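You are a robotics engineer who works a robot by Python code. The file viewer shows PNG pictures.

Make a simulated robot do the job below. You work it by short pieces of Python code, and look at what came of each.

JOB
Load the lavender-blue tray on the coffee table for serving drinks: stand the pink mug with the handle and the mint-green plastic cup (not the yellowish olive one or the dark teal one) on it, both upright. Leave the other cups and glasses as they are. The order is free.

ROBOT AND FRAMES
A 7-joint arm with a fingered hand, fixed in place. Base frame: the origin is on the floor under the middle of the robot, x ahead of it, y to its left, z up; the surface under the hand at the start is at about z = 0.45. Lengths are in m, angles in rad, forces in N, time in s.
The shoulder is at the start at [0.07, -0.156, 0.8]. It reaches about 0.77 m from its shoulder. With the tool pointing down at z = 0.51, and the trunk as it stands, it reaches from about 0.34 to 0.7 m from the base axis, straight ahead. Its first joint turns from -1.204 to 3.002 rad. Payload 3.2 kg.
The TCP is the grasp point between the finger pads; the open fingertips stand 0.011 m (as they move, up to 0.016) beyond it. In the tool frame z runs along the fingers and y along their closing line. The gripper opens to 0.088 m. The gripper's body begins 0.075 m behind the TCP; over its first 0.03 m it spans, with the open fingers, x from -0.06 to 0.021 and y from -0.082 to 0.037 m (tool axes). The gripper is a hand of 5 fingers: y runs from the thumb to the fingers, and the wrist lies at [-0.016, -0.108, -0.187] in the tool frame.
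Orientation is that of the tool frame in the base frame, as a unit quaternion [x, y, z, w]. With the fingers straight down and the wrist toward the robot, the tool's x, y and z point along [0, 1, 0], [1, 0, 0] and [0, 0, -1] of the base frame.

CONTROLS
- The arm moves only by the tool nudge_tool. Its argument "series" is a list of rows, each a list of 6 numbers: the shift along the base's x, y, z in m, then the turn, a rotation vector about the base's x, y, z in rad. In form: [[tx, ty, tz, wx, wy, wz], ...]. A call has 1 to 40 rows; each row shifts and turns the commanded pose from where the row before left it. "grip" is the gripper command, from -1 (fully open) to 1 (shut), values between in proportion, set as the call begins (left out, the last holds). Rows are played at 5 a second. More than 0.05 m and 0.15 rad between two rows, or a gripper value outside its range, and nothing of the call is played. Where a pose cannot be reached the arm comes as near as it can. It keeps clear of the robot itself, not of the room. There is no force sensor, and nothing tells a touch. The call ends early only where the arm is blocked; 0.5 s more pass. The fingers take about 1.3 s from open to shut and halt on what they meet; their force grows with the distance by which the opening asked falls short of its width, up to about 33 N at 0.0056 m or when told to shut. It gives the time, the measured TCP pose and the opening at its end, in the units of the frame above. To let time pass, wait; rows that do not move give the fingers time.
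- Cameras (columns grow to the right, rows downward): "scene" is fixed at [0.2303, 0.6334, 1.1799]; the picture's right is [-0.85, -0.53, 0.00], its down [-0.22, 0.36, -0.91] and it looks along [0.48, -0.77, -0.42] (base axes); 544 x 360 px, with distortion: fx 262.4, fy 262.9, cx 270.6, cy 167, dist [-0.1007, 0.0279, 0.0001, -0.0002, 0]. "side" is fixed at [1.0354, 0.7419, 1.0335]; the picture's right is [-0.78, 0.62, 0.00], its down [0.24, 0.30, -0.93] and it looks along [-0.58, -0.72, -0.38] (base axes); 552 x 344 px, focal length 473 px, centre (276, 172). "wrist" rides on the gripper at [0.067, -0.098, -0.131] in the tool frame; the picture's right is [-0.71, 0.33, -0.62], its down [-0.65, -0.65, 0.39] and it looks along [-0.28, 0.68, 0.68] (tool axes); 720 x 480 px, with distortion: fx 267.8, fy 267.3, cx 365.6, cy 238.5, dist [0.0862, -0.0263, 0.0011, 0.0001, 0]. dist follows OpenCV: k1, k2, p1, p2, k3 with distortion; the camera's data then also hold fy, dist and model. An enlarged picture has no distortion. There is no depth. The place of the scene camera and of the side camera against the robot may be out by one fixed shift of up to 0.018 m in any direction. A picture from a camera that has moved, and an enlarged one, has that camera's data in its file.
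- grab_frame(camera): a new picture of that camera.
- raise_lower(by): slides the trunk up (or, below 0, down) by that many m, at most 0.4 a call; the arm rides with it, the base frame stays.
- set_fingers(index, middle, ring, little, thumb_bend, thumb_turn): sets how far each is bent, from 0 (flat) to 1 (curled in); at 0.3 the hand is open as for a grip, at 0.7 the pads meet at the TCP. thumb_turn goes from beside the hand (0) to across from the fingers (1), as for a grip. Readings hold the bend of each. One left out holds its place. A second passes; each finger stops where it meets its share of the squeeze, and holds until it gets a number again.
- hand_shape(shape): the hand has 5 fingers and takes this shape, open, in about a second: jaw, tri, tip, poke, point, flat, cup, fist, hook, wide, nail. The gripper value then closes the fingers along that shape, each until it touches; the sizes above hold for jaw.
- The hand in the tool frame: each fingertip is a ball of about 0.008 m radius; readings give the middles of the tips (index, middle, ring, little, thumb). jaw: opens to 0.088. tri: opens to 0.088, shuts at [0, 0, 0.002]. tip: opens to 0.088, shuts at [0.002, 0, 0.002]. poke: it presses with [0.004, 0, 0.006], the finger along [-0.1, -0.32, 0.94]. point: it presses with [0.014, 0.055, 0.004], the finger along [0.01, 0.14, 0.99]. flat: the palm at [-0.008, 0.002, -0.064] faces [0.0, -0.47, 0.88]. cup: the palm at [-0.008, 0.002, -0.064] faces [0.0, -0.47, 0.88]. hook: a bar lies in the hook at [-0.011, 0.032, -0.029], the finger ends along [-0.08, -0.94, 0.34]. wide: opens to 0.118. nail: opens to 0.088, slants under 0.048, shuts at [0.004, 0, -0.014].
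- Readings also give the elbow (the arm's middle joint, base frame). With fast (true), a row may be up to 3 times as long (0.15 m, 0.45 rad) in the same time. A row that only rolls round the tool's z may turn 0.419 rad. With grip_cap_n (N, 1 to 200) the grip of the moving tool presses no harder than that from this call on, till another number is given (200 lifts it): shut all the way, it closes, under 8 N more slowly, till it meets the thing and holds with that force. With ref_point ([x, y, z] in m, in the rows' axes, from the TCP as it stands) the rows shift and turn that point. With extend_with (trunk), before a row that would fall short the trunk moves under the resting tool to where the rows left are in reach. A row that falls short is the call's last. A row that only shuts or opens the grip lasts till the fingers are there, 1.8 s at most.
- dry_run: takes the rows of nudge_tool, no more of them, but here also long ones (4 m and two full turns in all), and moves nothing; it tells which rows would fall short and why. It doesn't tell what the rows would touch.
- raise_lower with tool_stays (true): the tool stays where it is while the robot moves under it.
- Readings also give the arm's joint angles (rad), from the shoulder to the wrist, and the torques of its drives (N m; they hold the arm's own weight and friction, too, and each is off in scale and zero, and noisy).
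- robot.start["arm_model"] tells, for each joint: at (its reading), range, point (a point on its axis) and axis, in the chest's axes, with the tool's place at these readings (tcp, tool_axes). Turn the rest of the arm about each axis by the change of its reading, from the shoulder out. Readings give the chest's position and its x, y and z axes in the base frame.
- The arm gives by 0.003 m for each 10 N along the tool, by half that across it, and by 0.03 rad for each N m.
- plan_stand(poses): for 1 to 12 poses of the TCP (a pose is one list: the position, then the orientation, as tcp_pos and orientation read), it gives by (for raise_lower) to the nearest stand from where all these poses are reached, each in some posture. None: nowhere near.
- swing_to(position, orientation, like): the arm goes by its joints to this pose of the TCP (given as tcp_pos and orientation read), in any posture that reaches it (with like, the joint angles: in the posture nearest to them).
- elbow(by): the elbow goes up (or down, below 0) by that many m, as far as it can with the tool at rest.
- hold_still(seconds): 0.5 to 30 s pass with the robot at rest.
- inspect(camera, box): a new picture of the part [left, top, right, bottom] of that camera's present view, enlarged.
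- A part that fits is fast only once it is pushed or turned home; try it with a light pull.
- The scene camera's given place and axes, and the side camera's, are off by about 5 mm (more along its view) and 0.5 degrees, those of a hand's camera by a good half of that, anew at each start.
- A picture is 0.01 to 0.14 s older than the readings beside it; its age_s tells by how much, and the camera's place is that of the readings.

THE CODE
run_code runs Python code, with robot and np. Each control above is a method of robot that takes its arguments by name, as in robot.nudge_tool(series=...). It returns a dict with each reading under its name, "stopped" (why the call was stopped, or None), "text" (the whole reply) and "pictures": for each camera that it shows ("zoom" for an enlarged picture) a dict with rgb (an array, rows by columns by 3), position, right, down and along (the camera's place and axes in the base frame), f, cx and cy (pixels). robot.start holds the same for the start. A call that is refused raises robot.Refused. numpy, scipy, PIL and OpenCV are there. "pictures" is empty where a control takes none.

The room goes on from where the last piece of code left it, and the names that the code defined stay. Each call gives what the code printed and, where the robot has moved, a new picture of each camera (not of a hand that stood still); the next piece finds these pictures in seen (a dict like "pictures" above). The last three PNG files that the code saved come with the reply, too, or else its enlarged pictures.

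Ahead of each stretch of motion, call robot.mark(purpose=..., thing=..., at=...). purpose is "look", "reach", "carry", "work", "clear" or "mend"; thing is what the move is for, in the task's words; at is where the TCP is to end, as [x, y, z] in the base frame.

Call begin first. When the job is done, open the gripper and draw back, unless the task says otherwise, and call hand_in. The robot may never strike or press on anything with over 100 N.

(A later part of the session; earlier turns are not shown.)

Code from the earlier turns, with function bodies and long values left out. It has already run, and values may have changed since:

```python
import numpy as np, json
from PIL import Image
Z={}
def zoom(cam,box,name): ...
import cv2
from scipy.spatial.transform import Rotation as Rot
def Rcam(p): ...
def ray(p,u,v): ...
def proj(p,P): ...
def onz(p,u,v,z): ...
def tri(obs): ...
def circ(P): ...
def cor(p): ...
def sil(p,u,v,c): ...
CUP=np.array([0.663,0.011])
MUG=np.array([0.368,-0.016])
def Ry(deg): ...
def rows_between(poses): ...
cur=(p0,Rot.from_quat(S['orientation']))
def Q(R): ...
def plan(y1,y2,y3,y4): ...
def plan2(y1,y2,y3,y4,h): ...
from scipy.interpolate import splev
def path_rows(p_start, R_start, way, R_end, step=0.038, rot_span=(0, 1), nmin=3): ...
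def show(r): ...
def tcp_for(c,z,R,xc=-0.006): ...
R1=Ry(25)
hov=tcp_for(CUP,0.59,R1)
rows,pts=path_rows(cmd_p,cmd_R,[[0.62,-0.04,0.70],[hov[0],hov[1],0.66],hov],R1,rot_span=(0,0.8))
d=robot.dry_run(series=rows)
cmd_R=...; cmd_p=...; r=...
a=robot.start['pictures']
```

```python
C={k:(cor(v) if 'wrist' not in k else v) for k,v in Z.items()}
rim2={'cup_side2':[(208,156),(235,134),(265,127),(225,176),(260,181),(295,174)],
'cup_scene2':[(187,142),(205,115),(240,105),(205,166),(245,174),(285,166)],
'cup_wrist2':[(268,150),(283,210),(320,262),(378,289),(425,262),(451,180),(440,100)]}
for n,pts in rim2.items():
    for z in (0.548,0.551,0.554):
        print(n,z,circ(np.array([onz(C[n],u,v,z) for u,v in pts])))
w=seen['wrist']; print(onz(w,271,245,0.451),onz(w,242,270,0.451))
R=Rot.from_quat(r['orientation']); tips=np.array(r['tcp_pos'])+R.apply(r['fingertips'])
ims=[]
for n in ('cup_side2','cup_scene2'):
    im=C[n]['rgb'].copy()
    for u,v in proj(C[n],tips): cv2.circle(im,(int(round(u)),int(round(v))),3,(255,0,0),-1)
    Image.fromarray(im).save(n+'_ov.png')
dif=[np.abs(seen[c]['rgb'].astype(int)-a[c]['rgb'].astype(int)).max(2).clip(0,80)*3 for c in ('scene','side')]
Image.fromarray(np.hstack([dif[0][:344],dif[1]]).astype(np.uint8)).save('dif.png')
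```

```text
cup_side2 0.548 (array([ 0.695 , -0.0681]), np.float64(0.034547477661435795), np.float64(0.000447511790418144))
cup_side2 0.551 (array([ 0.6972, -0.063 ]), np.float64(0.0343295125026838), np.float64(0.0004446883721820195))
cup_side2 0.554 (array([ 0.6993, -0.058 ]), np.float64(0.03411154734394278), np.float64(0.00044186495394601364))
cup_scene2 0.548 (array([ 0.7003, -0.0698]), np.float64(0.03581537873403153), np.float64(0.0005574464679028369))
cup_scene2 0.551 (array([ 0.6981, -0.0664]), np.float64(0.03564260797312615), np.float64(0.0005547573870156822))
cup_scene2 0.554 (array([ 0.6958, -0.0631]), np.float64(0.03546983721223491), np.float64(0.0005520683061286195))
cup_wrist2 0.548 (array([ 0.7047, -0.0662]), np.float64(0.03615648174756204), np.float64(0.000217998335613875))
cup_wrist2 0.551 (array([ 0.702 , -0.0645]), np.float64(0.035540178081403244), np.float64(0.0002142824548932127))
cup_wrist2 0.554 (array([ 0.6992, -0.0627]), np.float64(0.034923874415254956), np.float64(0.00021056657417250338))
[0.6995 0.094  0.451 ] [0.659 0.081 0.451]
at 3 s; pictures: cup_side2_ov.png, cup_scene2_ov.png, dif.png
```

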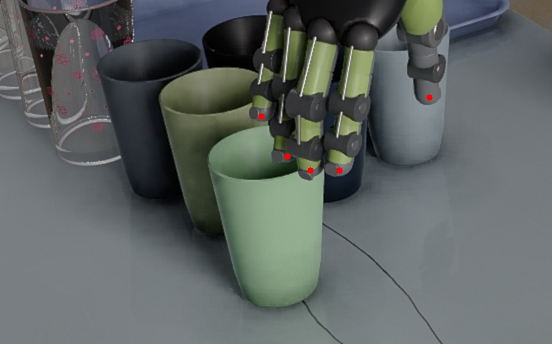

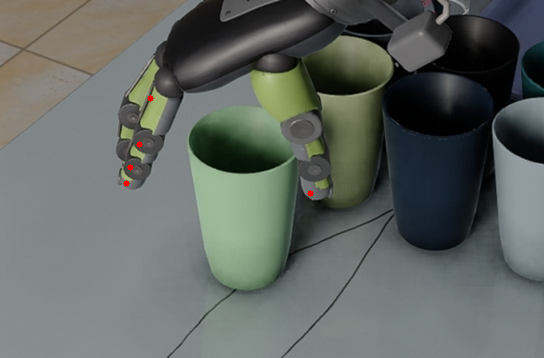

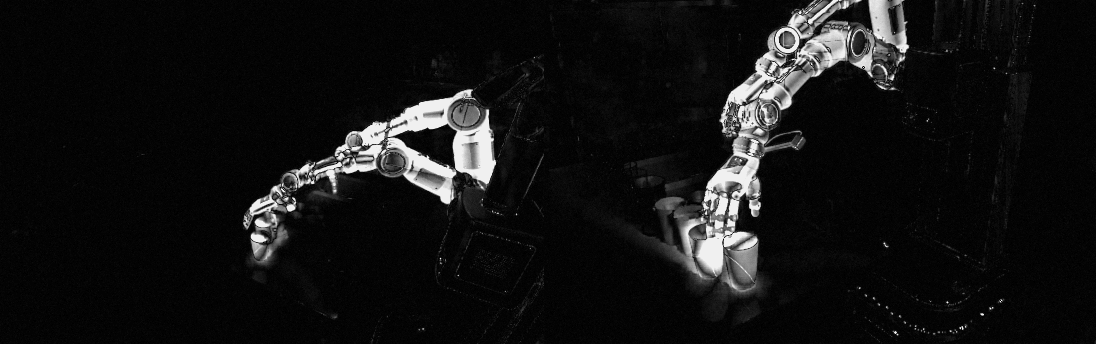

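```python
CUP=np.array([0.699,-0.065])
hov=tcp_for(CUP,0.577,R1); gr=tcp_for(CUP,0.531,R1)
rows,pts=path_rows(cmd_p,cmd_R,[[hov[0],hov[1],0.595],hov],R1,step=0.03)
print(pts)
rest=rows_between([(hov,R1),(gr,R1),(gr+[0,0,0.15],R1),([0.595,-0.417,0.68],Ry(5)),([0.595,-0.417,0.535],Ry(5))])
d=robot.dry_run(series=rows+rest); print(d['text'])
if 'every row' in d['text']:
    robot.mark(purpose='reach',thing='mint-green plastic cup',at=list(map(float,gr)))
    r=robot.nudge_tool(series=rows); show(r); cmd_p=hov
    zoom('side',[105,185,225,290],'cup_side3')
    zoom('scene',[228,200,308,256],'cup_scene3')
    zoom('wrist',[250,190,490,400],'cup_wrist3')
```

```text
[[ 0.6605  0.0164  0.59  ]
 [ 0.6677  0.0012  0.5908]
 [ 0.6796 -0.0239  0.5909]
 [ 0.6914 -0.0488  0.5873]
 [ 0.6965 -0.0596  0.577 ]]
every row is in reach
fingertips at the last pose, as now bent (base frame): [[0.644, -0.403, 0.536], [0.648, -0.422, 0.532], [0.649, -0.44, 0.536], [0.646, -0.458, 0.555], [0.544, -0.421, 0.533]]
{'stopped': None, 't': 4.5, 'tcp_pos': [0.695, -0.0597, 0.5772], 'orientation': [0.538, 0.843, 0.001, 0.001], 'gripper_width': 0.088, 'bend': [0.3, 0.3, 0.3, 0.3, 0.3, 0.98], 'fingertips': [[0.009, 0.0501, -0.0009], [-0.0103, 0.0521, 0.003], [-0.0273, 0.0504, -0.0004], [-0.046, 0.047, -0.0196], [0.0, -0.0515, 0.0026]], 'joint angles': [1.892, -0.033, 0.096, 0.709, 0.279, -0.597, -0.583], 'joint torques': [14.33, -0.33, -0.04, -7.72, 0.13, 0.69, 0.11], 'elbow': [0.3148, -0.1466, 0.8545], 'chest position': [0.0013, 0.0008, 0.7988]}
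cup_side3 {'f': 1548.2, 'cx': 639.7, 'cy': -42.6, 'rgb': (344, 552, 3)}
cup_scene3 {'f': 1649.0, 'cx': 288.3, 'cy': -207.6, 'rgb': (358, 544, 3)}
cup_wrist3 {'f': 627.2, 'cx': 350.1, 'cy': 113.5, 'rgb': (482, 720, 3)}
at 4 s; pictures: scene, wrist, side, 069_zoom.png, 070_zoom.png, 071_zoom.png
```

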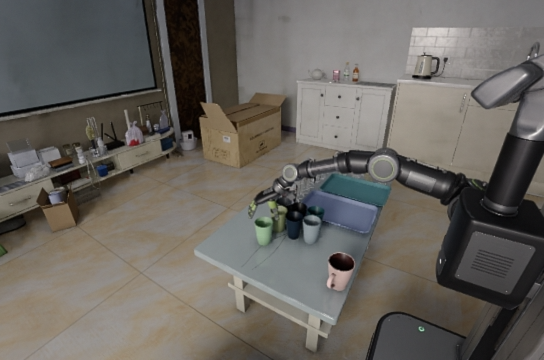

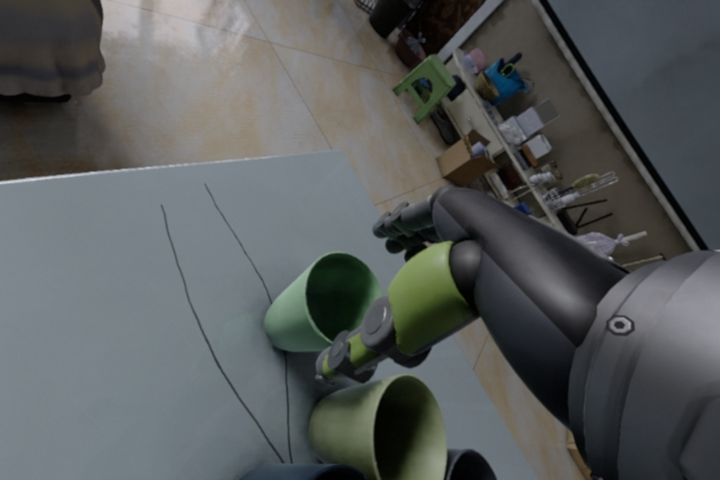

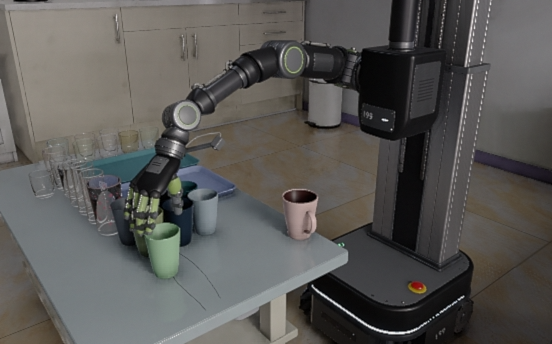

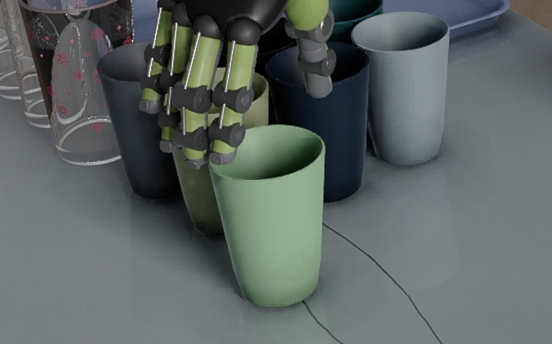

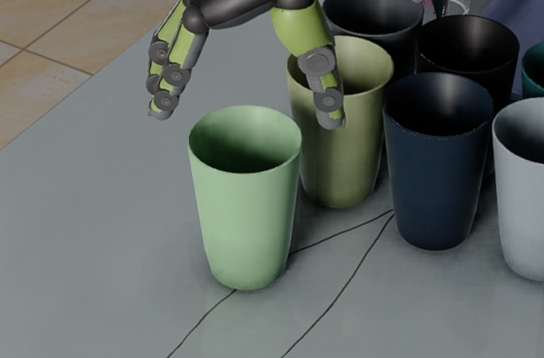

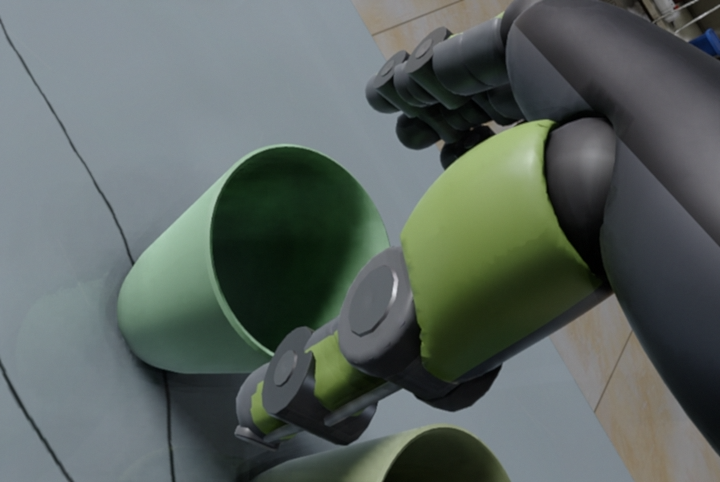

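```python
pts3=[(209,240),(225,180),(285,144),(345,170),(385,225),(222,305),(260,348)]
for z in (0.551,0.553,0.555): print(z,circ(np.array([onz(Z['cup_wrist3'],u,v,z) for u,v in pts3])))
c,rad,_=circ(np.array([onz(Z['cup_wrist3'],u,v,0.552) for u,v in pts3]))
if np.linalg.norm(c-CUP)<0.005:
    gr=tcp_for(CUP+[0.001,0],0.531,R1)
    rows,pts=path_rows(cmd_p,cmd_R,[gr],R1,step=0.02)
    r=robot.nudge_tool(series=rows); show(r); cmd_p=gr
    if not r['stopped']:
        r=robot.nudge_tool(series=[[0]*6],grip=1,grip_cap_n=12); show(r)
    zoom('side',[105,185,225,290],'cup_side4')
    zoom('scene',[228,200,308,256],'cup_scene4')
    zoom('wrist',[250,170,490,400],'cup_wrist4')
```

```text
0.551 (array([ 0.7016, -0.0645]), np.float64(0.03489792091720289), np.float64(0.0004115249899607321))
0.553 (array([ 0.7   , -0.0642]), np.float64(0.03445420927171718), np.float64(0.0004062926315378295))
0.555 (array([ 0.6984, -0.0639]), np.float64(0.0340104976262345), np.float64(0.000401060273114948))
{'stopped': None, 't': 5.4, 'tcp_pos': [0.6983, -0.0595, 0.532], 'orientation': [0.538, 0.843, 0.002, 0.001], 'gripper_width': 0.088, 'bend': [0.3, 0.3, 0.3, 0.3, 0.3, 0.98], 'fingertips': [[0.009, 0.0501, -0.0009], [-0.0103, 0.0521, 0.003], [-0.0273, 0.0504, -0.0004], [-0.046, 0.047, -0.0196], [0.0, -0.0515, 0.0026]], 'joint angles': [1.759, -0.035, 0.106, 0.614, 0.278, -0.56, -0.604], 'joint torques': [14.02, 0.39, 0.17, -7.7, 0.15, 0.59, -0.02], 'elbow': [0.3193, -0.1419, 0.8179], 'chest position': [0.0015, 0.0007, 0.7988]}
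{'stopped': None, 't': 6.9, 'tcp_pos': [0.6978, -0.059, 0.5318], 'orientation': [0.538, 0.843, 0.002, 0.001], 'gripper_width': 0.0653, 'bend': [0.38, 0.44, 0.47, 0.31, 0.39, 0.99], 'fingertips': [[0.0085, 0.0409, 0.0009], [-0.0092, 0.0354, 0.0025], [-0.0279, 0.0339, -0.0004], [-0.0445, 0.0459, -0.02], [0.0003, -0.0435, 0.0023]], 'joint angles': [1.763, -0.035, 0.106, 0.621, 0.278, -0.557, -0.604], 'joint torques': [13.85, 0.56, 0.03, -7.92, 0.11, 0.52, 0.04], 'elbow': [0.3181, -0.145, 0.8193], 'chest position': [0.0013, 0.0008, 0.7988]}
cup_side4 {'f': 1548.2, 'cx': 639.7, 'cy': -42.6, 'rgb': (344, 552, 3)}
cup_scene4 {'f': 1649.0, 'cx': 288.3, 'cy': -207.6, 'rgb': (358, 544, 3)}
cup_wrist4 {'f': 572.2, 'cx': 351.0, 'cy': 145.8, 'rgb': (482, 720, 3)}
at 7 s; pictures: scene, wrist, side, 075_zoom.png, 076_zoom.png, 077_zoom.png
```

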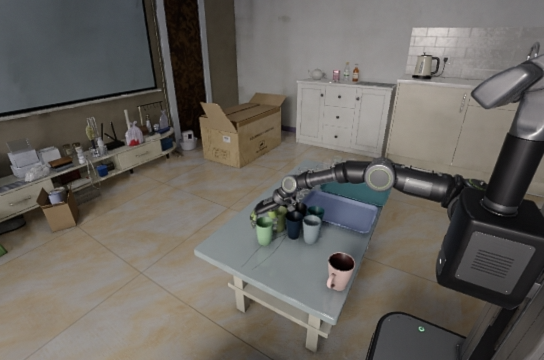

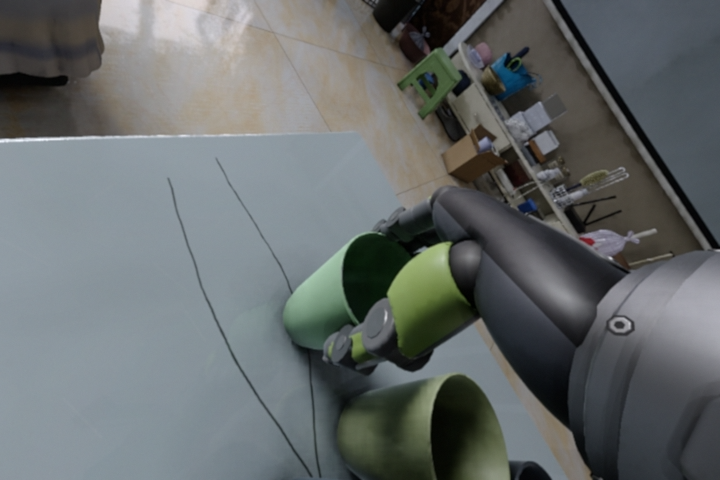

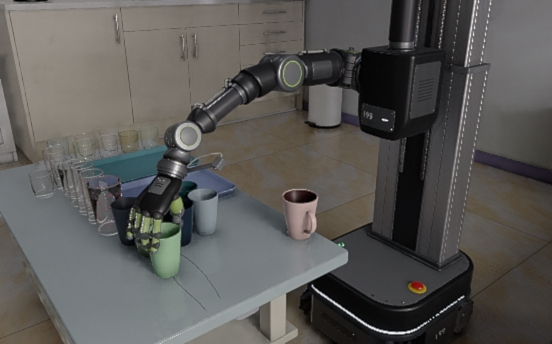

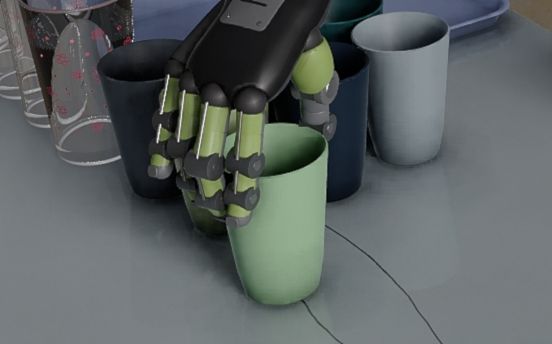

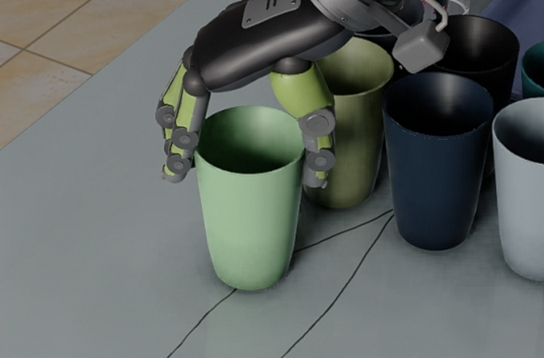

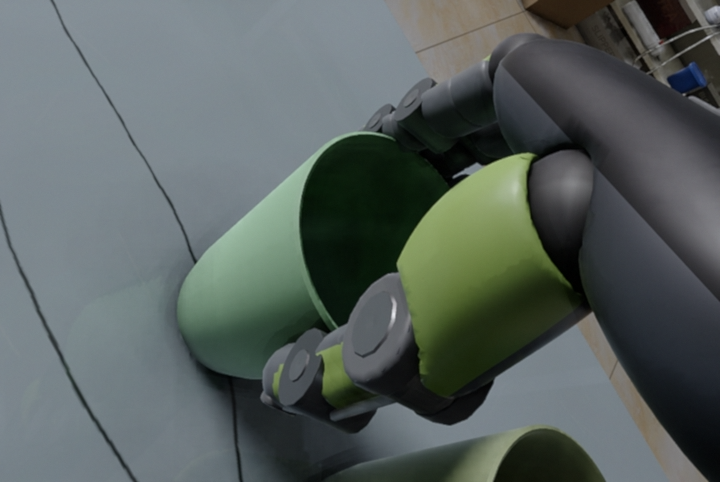

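```python
print('patterned glass rim',tri([(C['cluster_scene'],203,40),(C['tray_side'],50,136)]))
up=np.array([cmd_p[0]-0.008,cmd_p[1],0.665])
rows,pts=path_rows(cmd_p,cmd_R,[cmd_p+[0,0,0.08],up],R1,step=0.032)
robot.mark(purpose='carry',thing='mint-green plastic cup',at=[0.595,-0.417,0.535])
r=robot.nudge_tool(series=rows); show(r); cmd_p=up
zoom('side',[105,120,235,240],'cup_side5')
zoom('scene',[215,165,315,245],'cup_scene5')
zoom('wrist',[250,170,490,400],'cup_wrist5')
```

```text
patterned glass rim (array([ 0.7196, -0.3134,  0.5844]), [0.0033, 0.0033])
{'stopped': None, 't': 8.8, 'tcp_pos': [0.6906, -0.0592, 0.6653], 'orientation': [0.538, 0.843, 0.001, 0.001], 'gripper_width': 0.0618, 'bend': [0.39, 0.45, 0.47, 0.32, 0.41, 0.99], 'fingertips': [[0.0085, 0.0409, 0.0009], [-0.0093, 0.035, 0.0043], [-0.0283, 0.0327, 0.0], [-0.0445, 0.0459, -0.02], [-0.0006, -0.0403, 0.0029]], 'joint angles': [2.098, -0.037, 0.086, 0.778, 0.255, -0.726, -0.517], 'joint torques': [13.35, 0.0, 0.04, -8.7, 0.17, 0.69, 0.06], 'elbow': [0.2975, -0.1437, 0.9011], 'chest position': [0.0014, 0.0008, 0.7988]}
cup_side5 {'f': 1354.7, 'cx': 579.9, 'cy': 149.1, 'rgb': (344, 552, 3)}
cup_scene5 {'f': 1163.3, 'cx': 297.3, 'cy': 8.7, 'rgb': (358, 544, 3)}
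cup_wrist5 {'f': 572.2, 'cx': 351.0, 'cy': 145.8, 'rgb': (482, 720, 3)}
at 9 s; pictures: scene, wrist, side, 080_zoom.png, 081_zoom.png, 082_zoom.png
```

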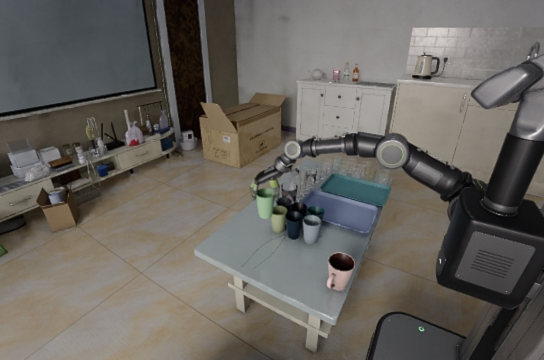

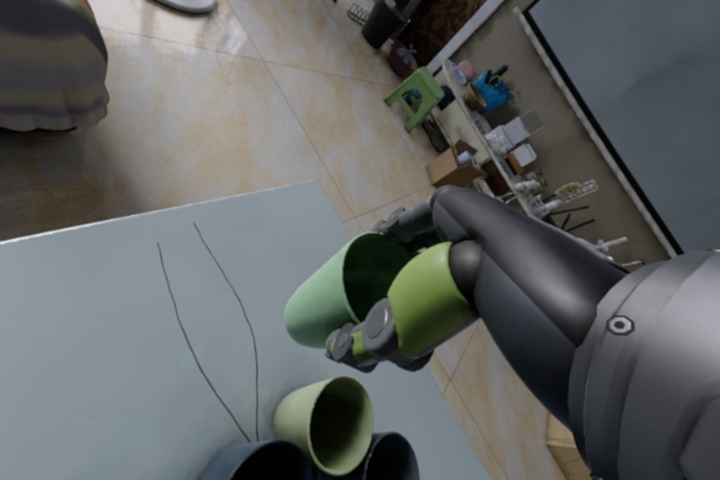

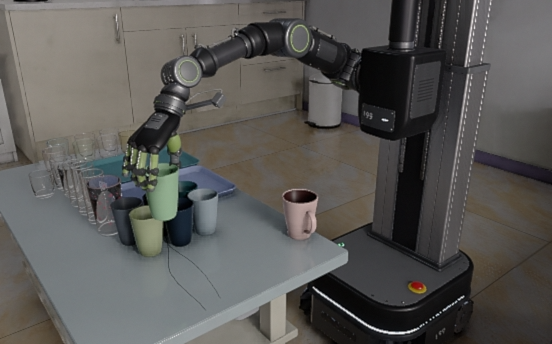

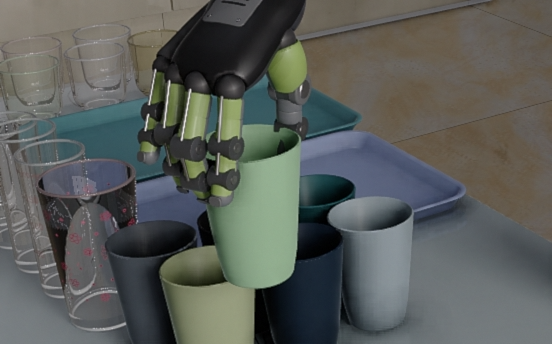

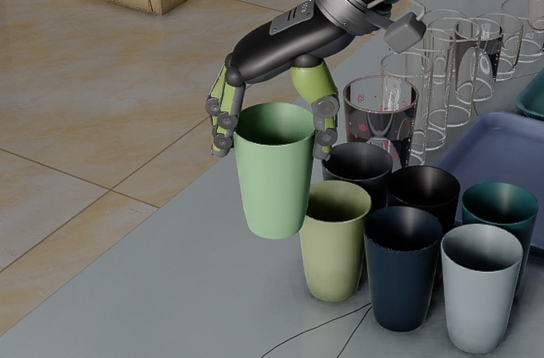

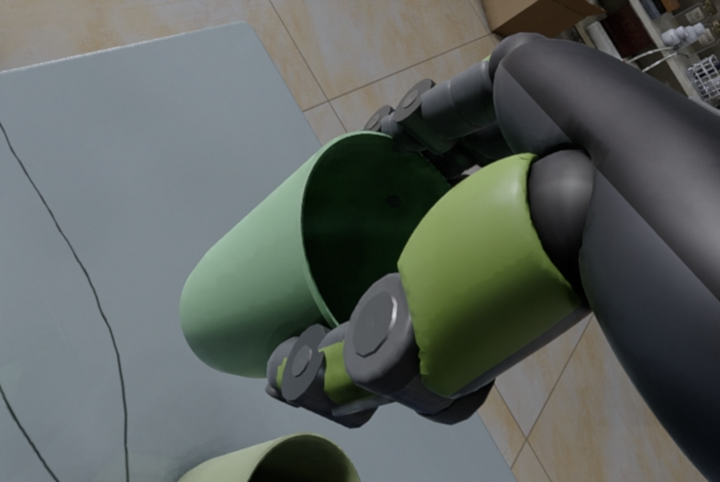

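```python
R2=Ry(5); TC=np.array([0.595,-0.423]); hov=tcp_for(TC,0.556,R2)
rows,pts=path_rows(cmd_p,cmd_R,[[0.67,-0.09,0.69],[0.60,-0.25,0.70],[0.594,-0.40,0.70],[hov[0],hov[1],0.63],hov],R2,step=0.036,rot_span=(0,0.8))
print(pts); d=robot.dry_run(series=rows); print(d['text'])
if 'every row' in d['text']:
    r=robot.nudge_tool(series=rows); show(r); cmd_p,cmd_R=hov,R2
    zoom('side',[100,130,240,220],'cup_side6')
    zoom('scene',[290,175,385,240],'cup_scene6')
    zoom('wrist',[200,200,480,440],'cup_wrist6')
```

```text
[[ 0.6895 -0.0596  0.665 ]
 [ 0.6873 -0.0631  0.6677]
 [ 0.6809 -0.0744  0.674 ]
 [ 0.671  -0.0935  0.6811]
 [ 0.6591 -0.1193  0.6872]
 [ 0.6464 -0.1495  0.6917]
 [ 0.6341 -0.1812  0.6946]
 [ 0.623  -0.2135  0.6966]
 [ 0.6134 -0.2462  0.6979]
 [ 0.6057 -0.2795  0.6987]
 [ 0.6001 -0.3132  0.698 ]
 [ 0.5967 -0.3469  0.694 ]
 [ 0.5951 -0.3789  0.6827]
 [ 0.5946 -0.4021  0.6582]
 [ 0.5944 -0.4123  0.6269]
 [ 0.5945 -0.4158  0.5981]
 [ 0.5945 -0.4168  0.5754]
 [ 0.5945 -0.417   0.561 ]
 [ 0.5945 -0.417   0.556 ]]
every row is in reach
fingertips at the last pose, as now bent (base frame): [[0.635, -0.404, 0.555], [0.631, -0.423, 0.552], [0.63, -0.441, 0.556], [0.645, -0.457, 0.576], [0.554, -0.42, 0.554]]
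{'stopped': None, 't': 12.6, 'tcp_pos': [0.5938, -0.4173, 0.556], 'orientation': [0.675, 0.738, -0.002, 0.002], 'gripper_width': 0.0618, 'bend': [0.39, 0.45, 0.47, 0.32, 0.41, 0.99], 'fingertips': [[0.0081, 0.0414, 0.0008], [-0.0093, 0.035, 0.0043], [-0.0283, 0.0327, 0.0], [-0.0445, 0.0459, -0.02], [-0.001, -0.0406, 0.0017]], 'joint angles': [2.145, 0.698, -0.042, 1.025, 0.243, -0.536, -0.983], 'joint torques': [11.25, -4.1, 1.4, -7.55, 0.25, 0.47, 0.01], 'elbow': [0.2445, -0.3113, 0.8772], 'chest position': [0.0004, -0.002, 0.799]}
cup_side6 {'f': 1806.3, 'cx': 681.2, 'cy': 160.5, 'rgb': (344, 552, 3)}
cup_scene6 {'f': 1407.8, 'cx': -95.4, 'cy': -42.9, 'rgb': (358, 544, 3)}
cup_wrist6 {'f': 555.3, 'cx': 410.0, 'cy': 79.8, 'rgb': (482, 720, 3)}
at 13 s; pictures: scene, wrist, side, 086_zoom.png, 087_zoom.png, 088_zoom.png
```

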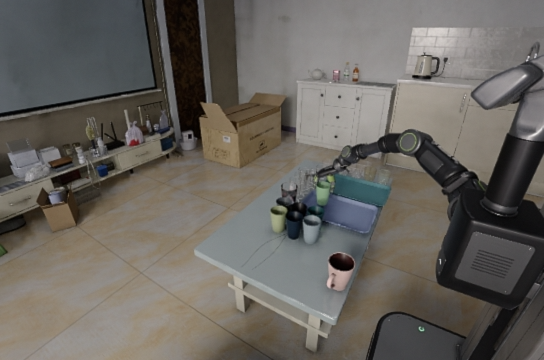

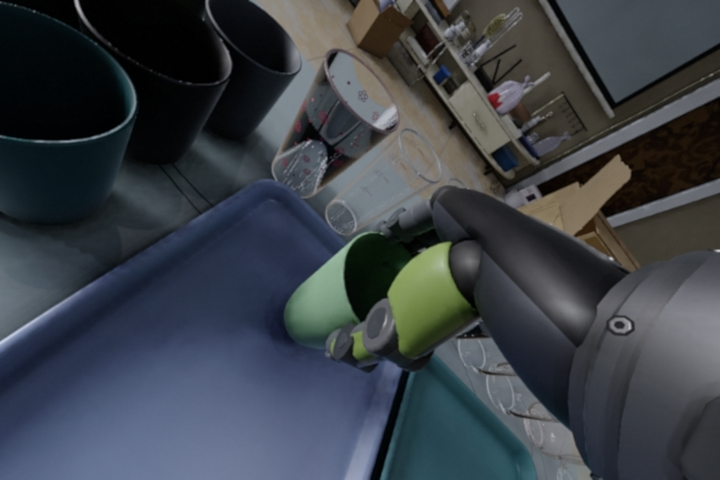

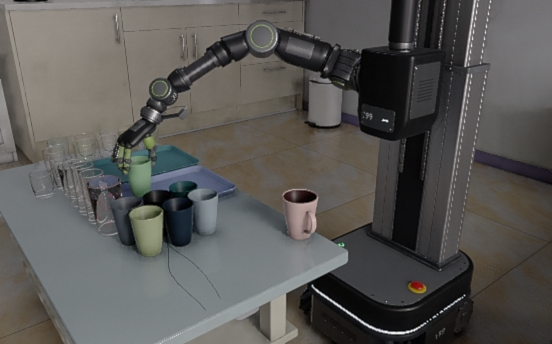

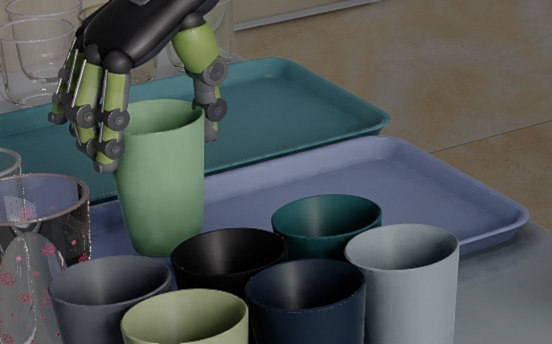

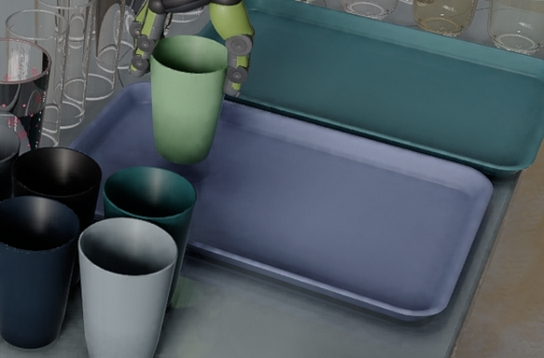

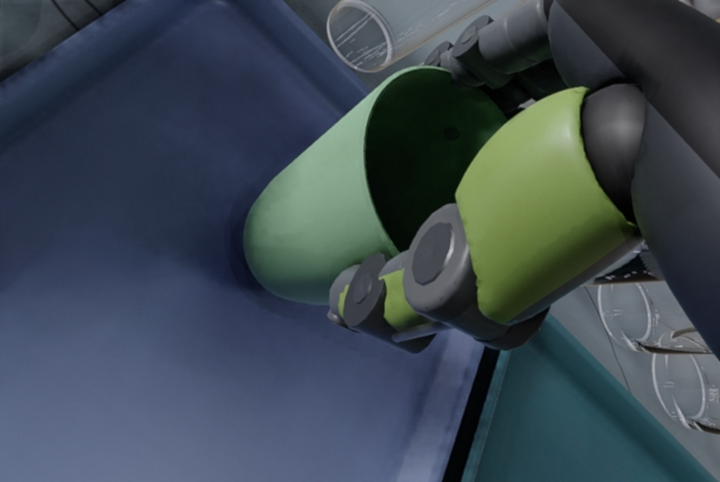

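```python
w=seen['wrist']
print('glass base',onz(w,341,216,0.455),'pattern base',onz(w,300,168,0.455))
for z in (0.56,0.58,0.6): print(z,circ(np.array([onz(w,u,v,z) for u,v in [(400,140),(410,129),(440,165),(434,181),(412,168),(430,143)]])))
pl=np.array([cmd_p[0],cmd_p[1],0.534])
rows=[[0,0,dz,0,0,0] for dz in (-0.007,-0.007,-0.005,-0.003)]
r=robot.nudge_tool(series=rows); show(r); cmd_p=pl
zoom('scene',[300,180,350,215],'cup_scene7')
zoom('wrist',[200,200,480,440],'cup_wrist7')
zoom('side',[100,130,240,220],'cup_side7')
```

```text
glass base [ 0.7274 -0.392   0.455 ] pattern base [ 0.7335 -0.3181  0.455 ]
0.56 (array([ 0.7809, -0.401 ]), np.float64(0.035121067285908), np.float64(0.001876565882012658))
0.58 (array([ 0.7355, -0.3943]), np.float64(0.029659003944399003), np.float64(0.001584720488231558))
0.6 (array([ 0.6901, -0.3877]), np.float64(0.024196940602896014), np.float64(0.0012928750944503939))
{'stopped': None, 't': 13.6, 'tcp_pos': [0.5947, -0.4169, 0.5343], 'orientation': [0.675, 0.738, -0.002, 0.002], 'gripper_width': 0.0613, 'bend': [0.39, 0.45, 0.47, 0.32, 0.42, 0.99], 'fingertips': [[0.0102, 0.0415, 0.0013], [-0.0093, 0.035, 0.0043], [-0.0283, 0.0327, 0.0], [-0.0445, 0.0459, -0.02], [-0.001, -0.0406, 0.0017]], 'joint angles': [2.075, 0.714, 0.005, 1.0, 0.255, -0.508, -1.011], 'joint torques': [10.15, -3.42, 1.34, -6.95, 0.23, 0.41, -0.03], 'elbow': [0.2489, -0.3171, 0.8661], 'chest position': [0.0004, -0.002, 0.799]}
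cup_scene7 {'f': 2650.0, 'cx': -282.5, 'cy': -131.4, 'rgb': (358, 544, 3)}
cup_wrist7 {'f': 555.3, 'cx': 410.0, 'cy': 79.8, 'rgb': (482, 720, 3)}
cup_side7 {'f': 1806.3, 'cx': 681.2, 'cy': 160.5, 'rgb': (344, 552, 3)}
at 14 s; pictures: scene, wrist, side, 091_zoom.png, 092_zoom.png, 093_zoom.png
```

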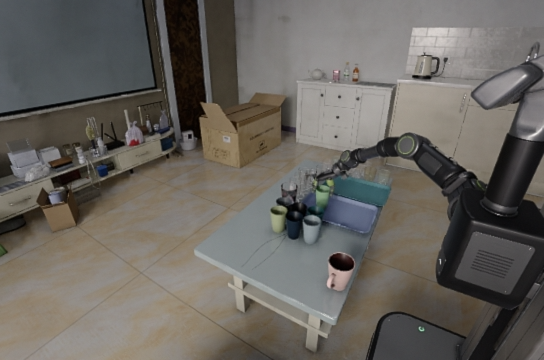

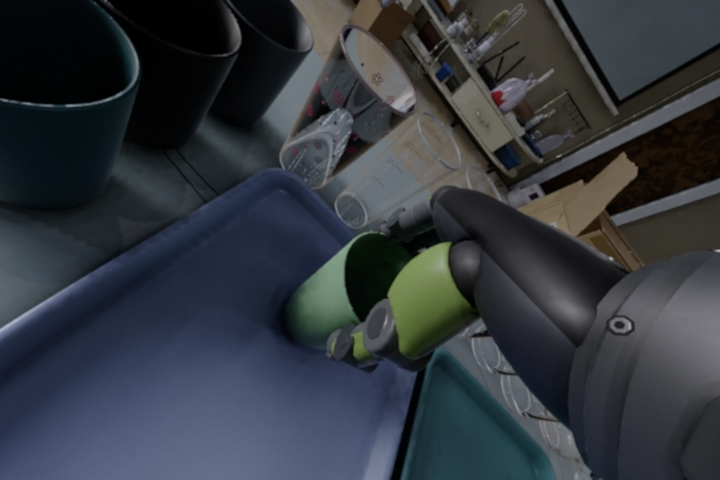

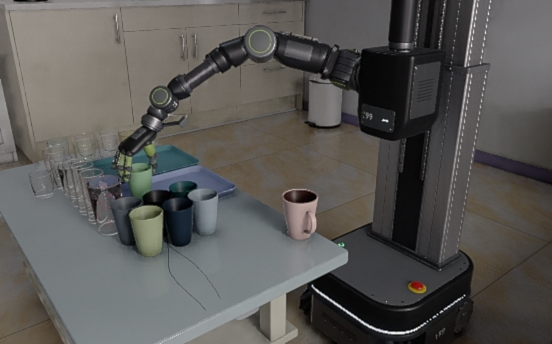

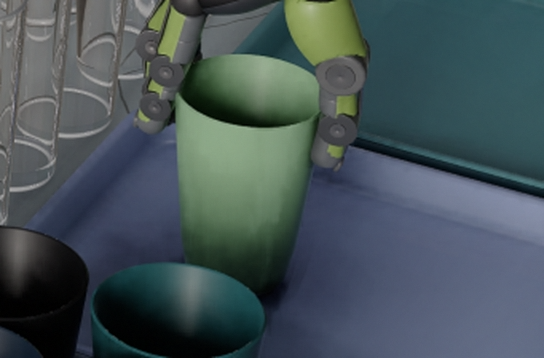

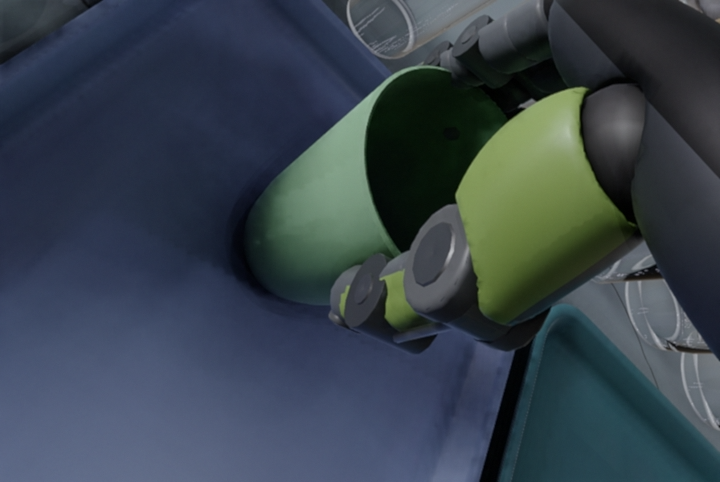

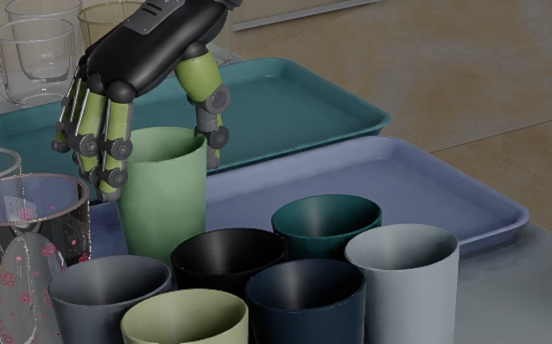

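```python
robot.mark(purpose='clear',thing='mint-green plastic cup',at=[0.595,-0.417,0.644])
r=robot.hand_shape(shape='wide'); show(r)
if r['gripper_width']>0.1:
    r=robot.raise_lower(by=0.11); show(r)
zoom('scene',[290,170,385,240],'cup_scene8')
zoom('side',[255,180,351,250],'mug_side8')
zoom('scene',[305,245,375,297],'mug_scene8')
```

```text
{'stopped': None, 't': 14.5, 'tcp_pos': [0.5942, -0.4155, 0.5332], 'orientation': [0.675, 0.738, -0.002, 0.002], 'gripper_width': 0.1155, 'bend': [0.2, 0.23, 0.22, 0.13, 0.0, 0.97], 'fingertips': [[0.0092, 0.064, -0.01], [-0.01, 0.0632, -0.0037], [-0.0274, 0.064, -0.0091], [-0.0478, 0.0572, -0.0285], [-0.0002, -0.0641, -0.001]], 'joint angles': [2.07, 0.714, 0.007, 1.0, 0.255, -0.506, -1.012], 'joint torques': [11.25, -3.42, 1.24, -6.74, 0.18, 0.45, 0.03], 'elbow': [0.2489, -0.3171, 0.8661], 'chest position': [0.0003, -0.002, 0.799]}
{'stopped': None, 't': 16.4, 'tcp_pos': [0.5939, -0.4178, 0.6432], 'orientation': [0.675, 0.738, -0.002, 0.0], 'gripper_width': 0.1173, 'bend': [0.19, 0.21, 0.18, 0.08, 0.0, 0.97], 'fingertips': [[0.0092, 0.0642, -0.0112], [-0.0108, 0.0659, -0.0058], [-0.0285, 0.0667, -0.0115], [-0.0485, 0.0589, -0.0291], [-0.0005, -0.0687, -0.0037]], 'joint angles': [2.066, 0.7, -0.017, 0.995, 0.307, -0.515, -1.038], 'joint torques': [11.32, -4.1, 0.86, -6.57, 0.19, 0.3, 0.1], 'elbow': [0.2493, -0.3134, 0.9751], 'chest position': [0.0013, -0.0031, 0.9067]}
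cup_scene8 {'f': 1311.0, 'cx': -70.2, 'cy': -15.3, 'rgb': (358, 544, 3)}
mug_side8 {'f': 2322.3, 'cx': 143.3, 'cy': -39.3, 'rgb': (344, 552, 3)}
mug_scene8 {'f': 1671.3, 'cx': -184.7, 'cy': -501.1, 'rgb': (358, 544, 3)}
at 16 s; pictures: scene, wrist, side, 097_zoom.png, 098_zoom.png, 099_zoom.png
```

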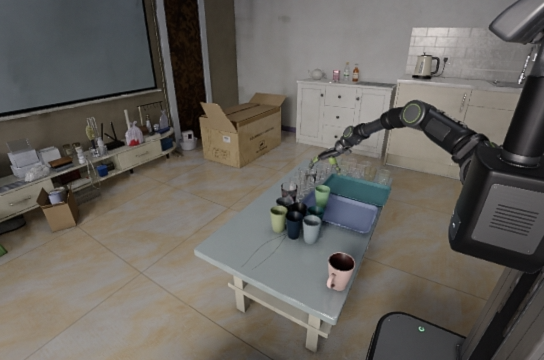

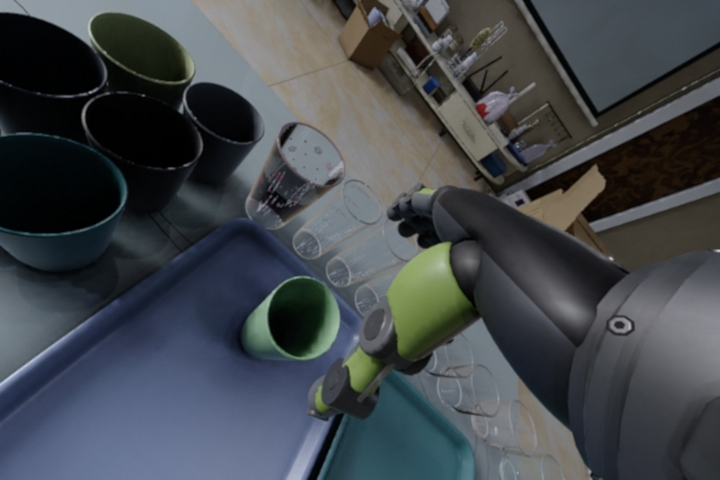

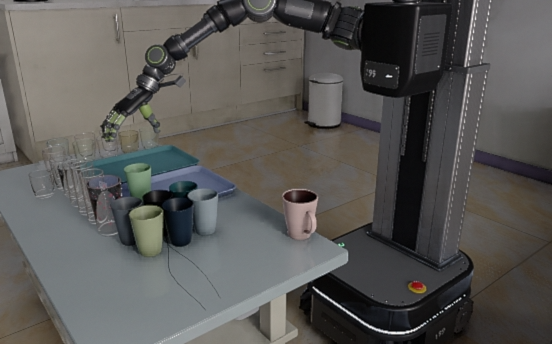

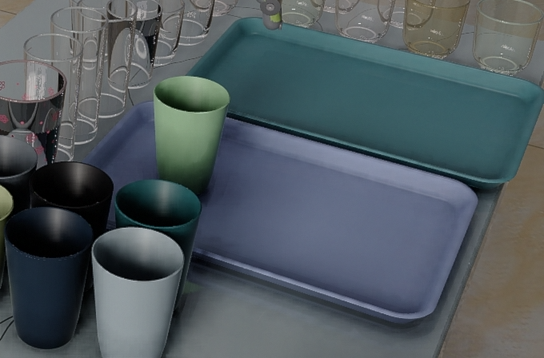

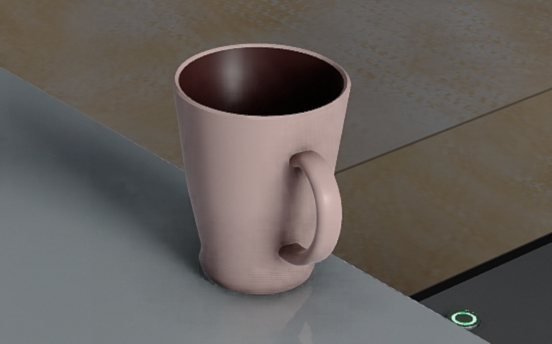

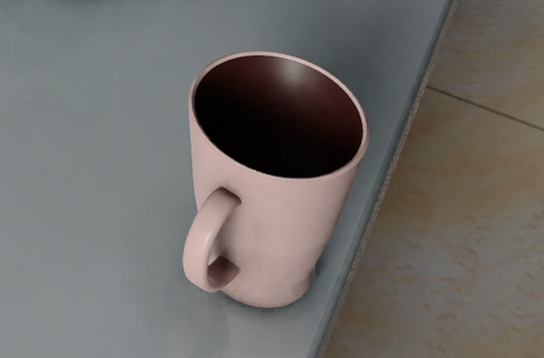

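```python
cmd_p=np.array([0.5942,-0.4172,0.6435]); cmd_R=R2
R3=Ry(10); hov=tcp_for(MUG,0.58,R3); gr=tcp_for(MUG,0.53,R3)
rows,pts=path_rows(cmd_p,cmd_R,[[0.50,-0.26,0.65],[0.385,-0.04,0.65],[hov[0],hov[1],0.625],hov],R3,step=0.042)
print(pts)
rest=rows_between([(hov,R3),(gr,R3),(gr+[0,0,0.06],R3),([0.40,-0.22,0.60],Ry(5)),([0.445,-0.417,0.60],Ry(0)),([0.445,-0.417,0.533],Ry(0)),([0.445,-0.417,0.68],Ry(0))])
d=robot.dry_run(series=rows+rest); print(d['text'])
if 'every row' in d['text']:
    robot.mark(purpose='reach',thing='pink mug',at=list(map(float,gr)))
    r=robot.nudge_tool(series=rows); show(r); cmd_p,cmd_R=hov,R3
    zoom('side',[245,140,365,250],'mug_side9')
    zoom('scene',[295,220,385,297],'mug_scene9')
    zoom('wrist',[230,190,490,430],'mug_wrist9')
```

```text
[[ 0.5942 -0.4172  0.6435]
 [ 0.5908 -0.4116  0.6437]
 [ 0.5812 -0.3953  0.6444]
 [ 0.5662 -0.3701  0.6453]
 [ 0.5478 -0.3386  0.6463]
 [ 0.5278 -0.304   0.6473]
 [ 0.508  -0.2691  0.648 ]
 [ 0.4884 -0.234   0.6483]
 [ 0.469  -0.1989  0.6484]
 [ 0.4498 -0.1636  0.6479]
 [ 0.4309 -0.1282  0.6466]
 [ 0.4121 -0.0928  0.6443]
 [ 0.3934 -0.0579  0.6395]
 [ 0.3768 -0.0276  0.6281]
 [ 0.3684 -0.0126  0.6052]
 [ 0.367  -0.0102  0.5865]
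 [ 0.367  -0.0101  0.58  ]]
every row is in reach
fingertips at the last pose, as now bent (base frame): [[0.511, -0.407, 0.692], [0.512, -0.426, 0.687], [0.513, -0.444, 0.692], [0.505, -0.465, 0.711], [0.378, -0.416, 0.685]]
{'stopped': None, 't': 20.2, 'tcp_pos': [0.3674, -0.0083, 0.5804], 'orientation': [0.643, 0.766, -0.002, 0.002], 'gripper_width': 0.1173, 'bend': [0.19, 0.21, 0.18, 0.08, 0.0, 0.96], 'fingertips': [[0.0092, 0.0642, -0.0112], [-0.0103, 0.0668, -0.0069], [-0.0285, 0.0667, -0.0115], [-0.0485, 0.0589, -0.0291], [-0.0005, -0.0687, -0.0037]], 'joint angles': [2.224, 0.136, 0.483, 2.363, 0.529, 0.838, -0.641], 'joint torques': [7.44, 0.61, 1.66, -1.34, -0.34, 0.66, 0.06], 'elbow': [0.2809, -0.1738, 1.0391], 'chest position': [0.0017, -0.0017, 0.9082]}
mug_side9 {'f': 1477.8, 'cx': 185.3, 'cy': 100.1, 'rgb': (344, 552, 3)}
mug_scene9 {'f': 1144.5, 'cx': -41.8, 'cy': -231.9, 'rgb': (358, 544, 3)}
mug_wrist9 {'f': 553.1, 'cx': 370.9, 'cy': 100.1, 'rgb': (482, 720, 3)}
at 20 s; pictures: scene, wrist, side, 103_zoom.png, 104_zoom.png, 105_zoom.png
```

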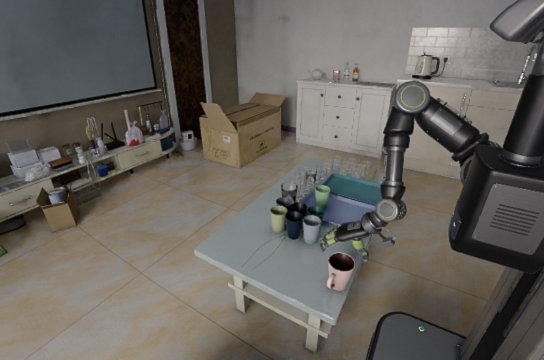

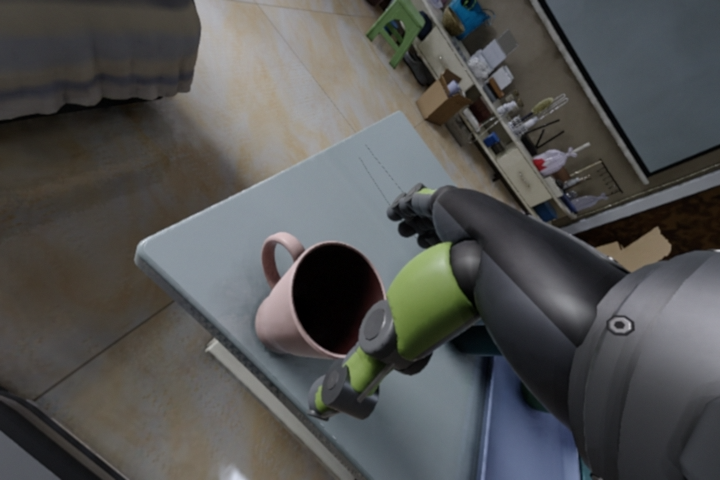

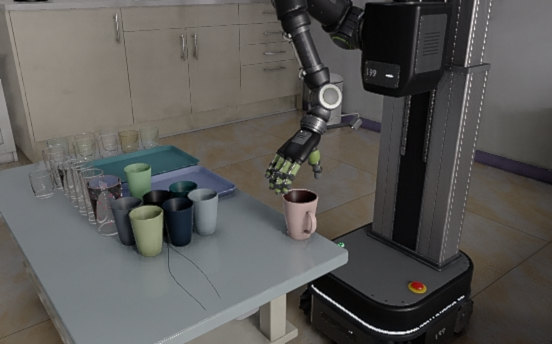

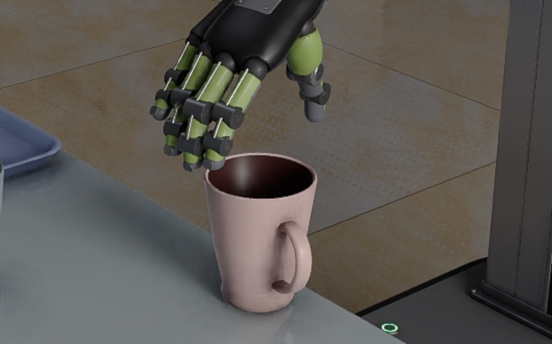

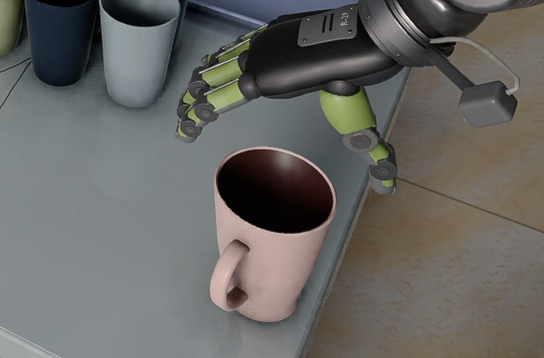

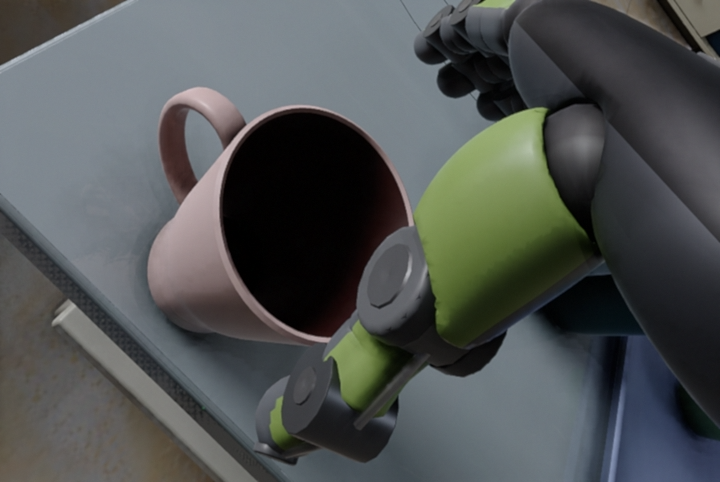

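```python
pts9=[(218,205),(232,143),(265,113),(300,105),(355,122),(398,175),(413,215),(230,275),(265,322),(310,342)]
for z in (0.550,0.552,0.554): print(z,circ(np.array([onz(Z['mug_wrist9'],u,v,z) for u,v in pts9])))
c,rad,_=circ(np.array([onz(Z['mug_wrist9'],u,v,0.5525) for u,v in pts9]))
if np.linalg.norm(c-MUG)<0.008:
    MUG2=(c+MUG)/2+[0,0]
    off=np.array(r['tcp_pos'])-cmd_p; print('off',off,MUG2)
    gr=tcp_for(MUG2,0.534,R3)-np.r_[off[:2]*0.5,0]
    rows,pts=path_rows(cmd_p,cmd_R,[gr],R3,step=0.02)
    r=robot.nudge_tool(series=rows); show(r); cmd_p=gr
    if not r['stopped']:
        r=robot.nudge_tool(series=[[0]*6],grip=1,grip_cap_n=18); show(r)
    zoom('side',[245,140,365,250],'mug_side10')
    zoom('scene',[305,230,385,297],'mug_scene10')
    zoom('wrist',[230,190,490,430],'mug_wrist10')
```

```text
0.55 (array([ 0.3737, -0.015 ]), np.float64(0.04317388231302201), np.float64(0.0004610085289226812))
0.552 (array([ 0.3723, -0.0143]), np.float64(0.04263855829178216), np.float64(0.0004552923661338119))
0.554 (array([ 0.3708, -0.0137]), np.float64(0.0421032342705415), np.float64(0.00044957620334493294))
off [0.0004 0.0018 0.0004] [ 0.37   -0.0151]
{'stopped': None, 't': 21.2, 'tcp_pos': [0.3686, -0.0105, 0.5355], 'orientation': [0.643, 0.766, -0.002, 0.002], 'gripper_width': 0.1173, 'bend': [0.19, 0.21, 0.18, 0.08, 0.0, 0.96], 'fingertips': [[0.0092, 0.0642, -0.0112], [-0.0103, 0.0668, -0.0069], [-0.0285, 0.0667, -0.0115], [-0.0485, 0.0589, -0.0291], [-0.0005, -0.0687, -0.0037]], 'joint angles': [2.033, 0.093, 0.443, 2.251, 0.414, 0.897, -0.578], 'joint torques': [8.03, 0.18, 1.72, -0.83, -0.38, 0.73, 0.09], 'elbow': [0.302, -0.1678, 0.9995], 'chest position': [0.002, -0.0017, 0.9082]}
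{'stopped': None, 't': 23.6, 'tcp_pos': [0.368, -0.0084, 0.5355], 'orientation': [0.643, 0.766, -0.001, 0.002], 'gripper_width': 0.084, 'bend': [0.32, 0.42, 0.42, 0.26, 0.0, 0.98], 'fingertips': [[0.0092, 0.0475, -0.0002], [-0.0099, 0.0395, 0.0033], [-0.0265, 0.0388, -0.0002], [-0.0464, 0.0505, -0.0221], [-0.0014, -0.054, 0.0008]], 'joint angles': [2.032, 0.091, 0.445, 2.248, 0.415, 0.895, -0.578], 'joint torques': [8.2, 0.8, 1.35, -1.03, -0.26, 0.47, -0.02], 'elbow': [0.3031, -0.166, 0.9955], 'chest position': [0.0013, -0.0017, 0.9083]}
mug_side10 {'f': 1477.8, 'cx': 185.3, 'cy': 100.1, 'rgb': (344, 552, 3)}
mug_scene10 {'f': 1307.5, 'cx': -111.8, 'cy': -315.9, 'rgb': (358, 544, 3)}
mug_wrist10 {'f': 553.1, 'cx': 370.9, 'cy': 100.1, 'rgb': (482, 720, 3)}
at 24 s; pictures: scene, wrist, side, 109_zoom.png, 110_zoom.png, 111_zoom.png
```

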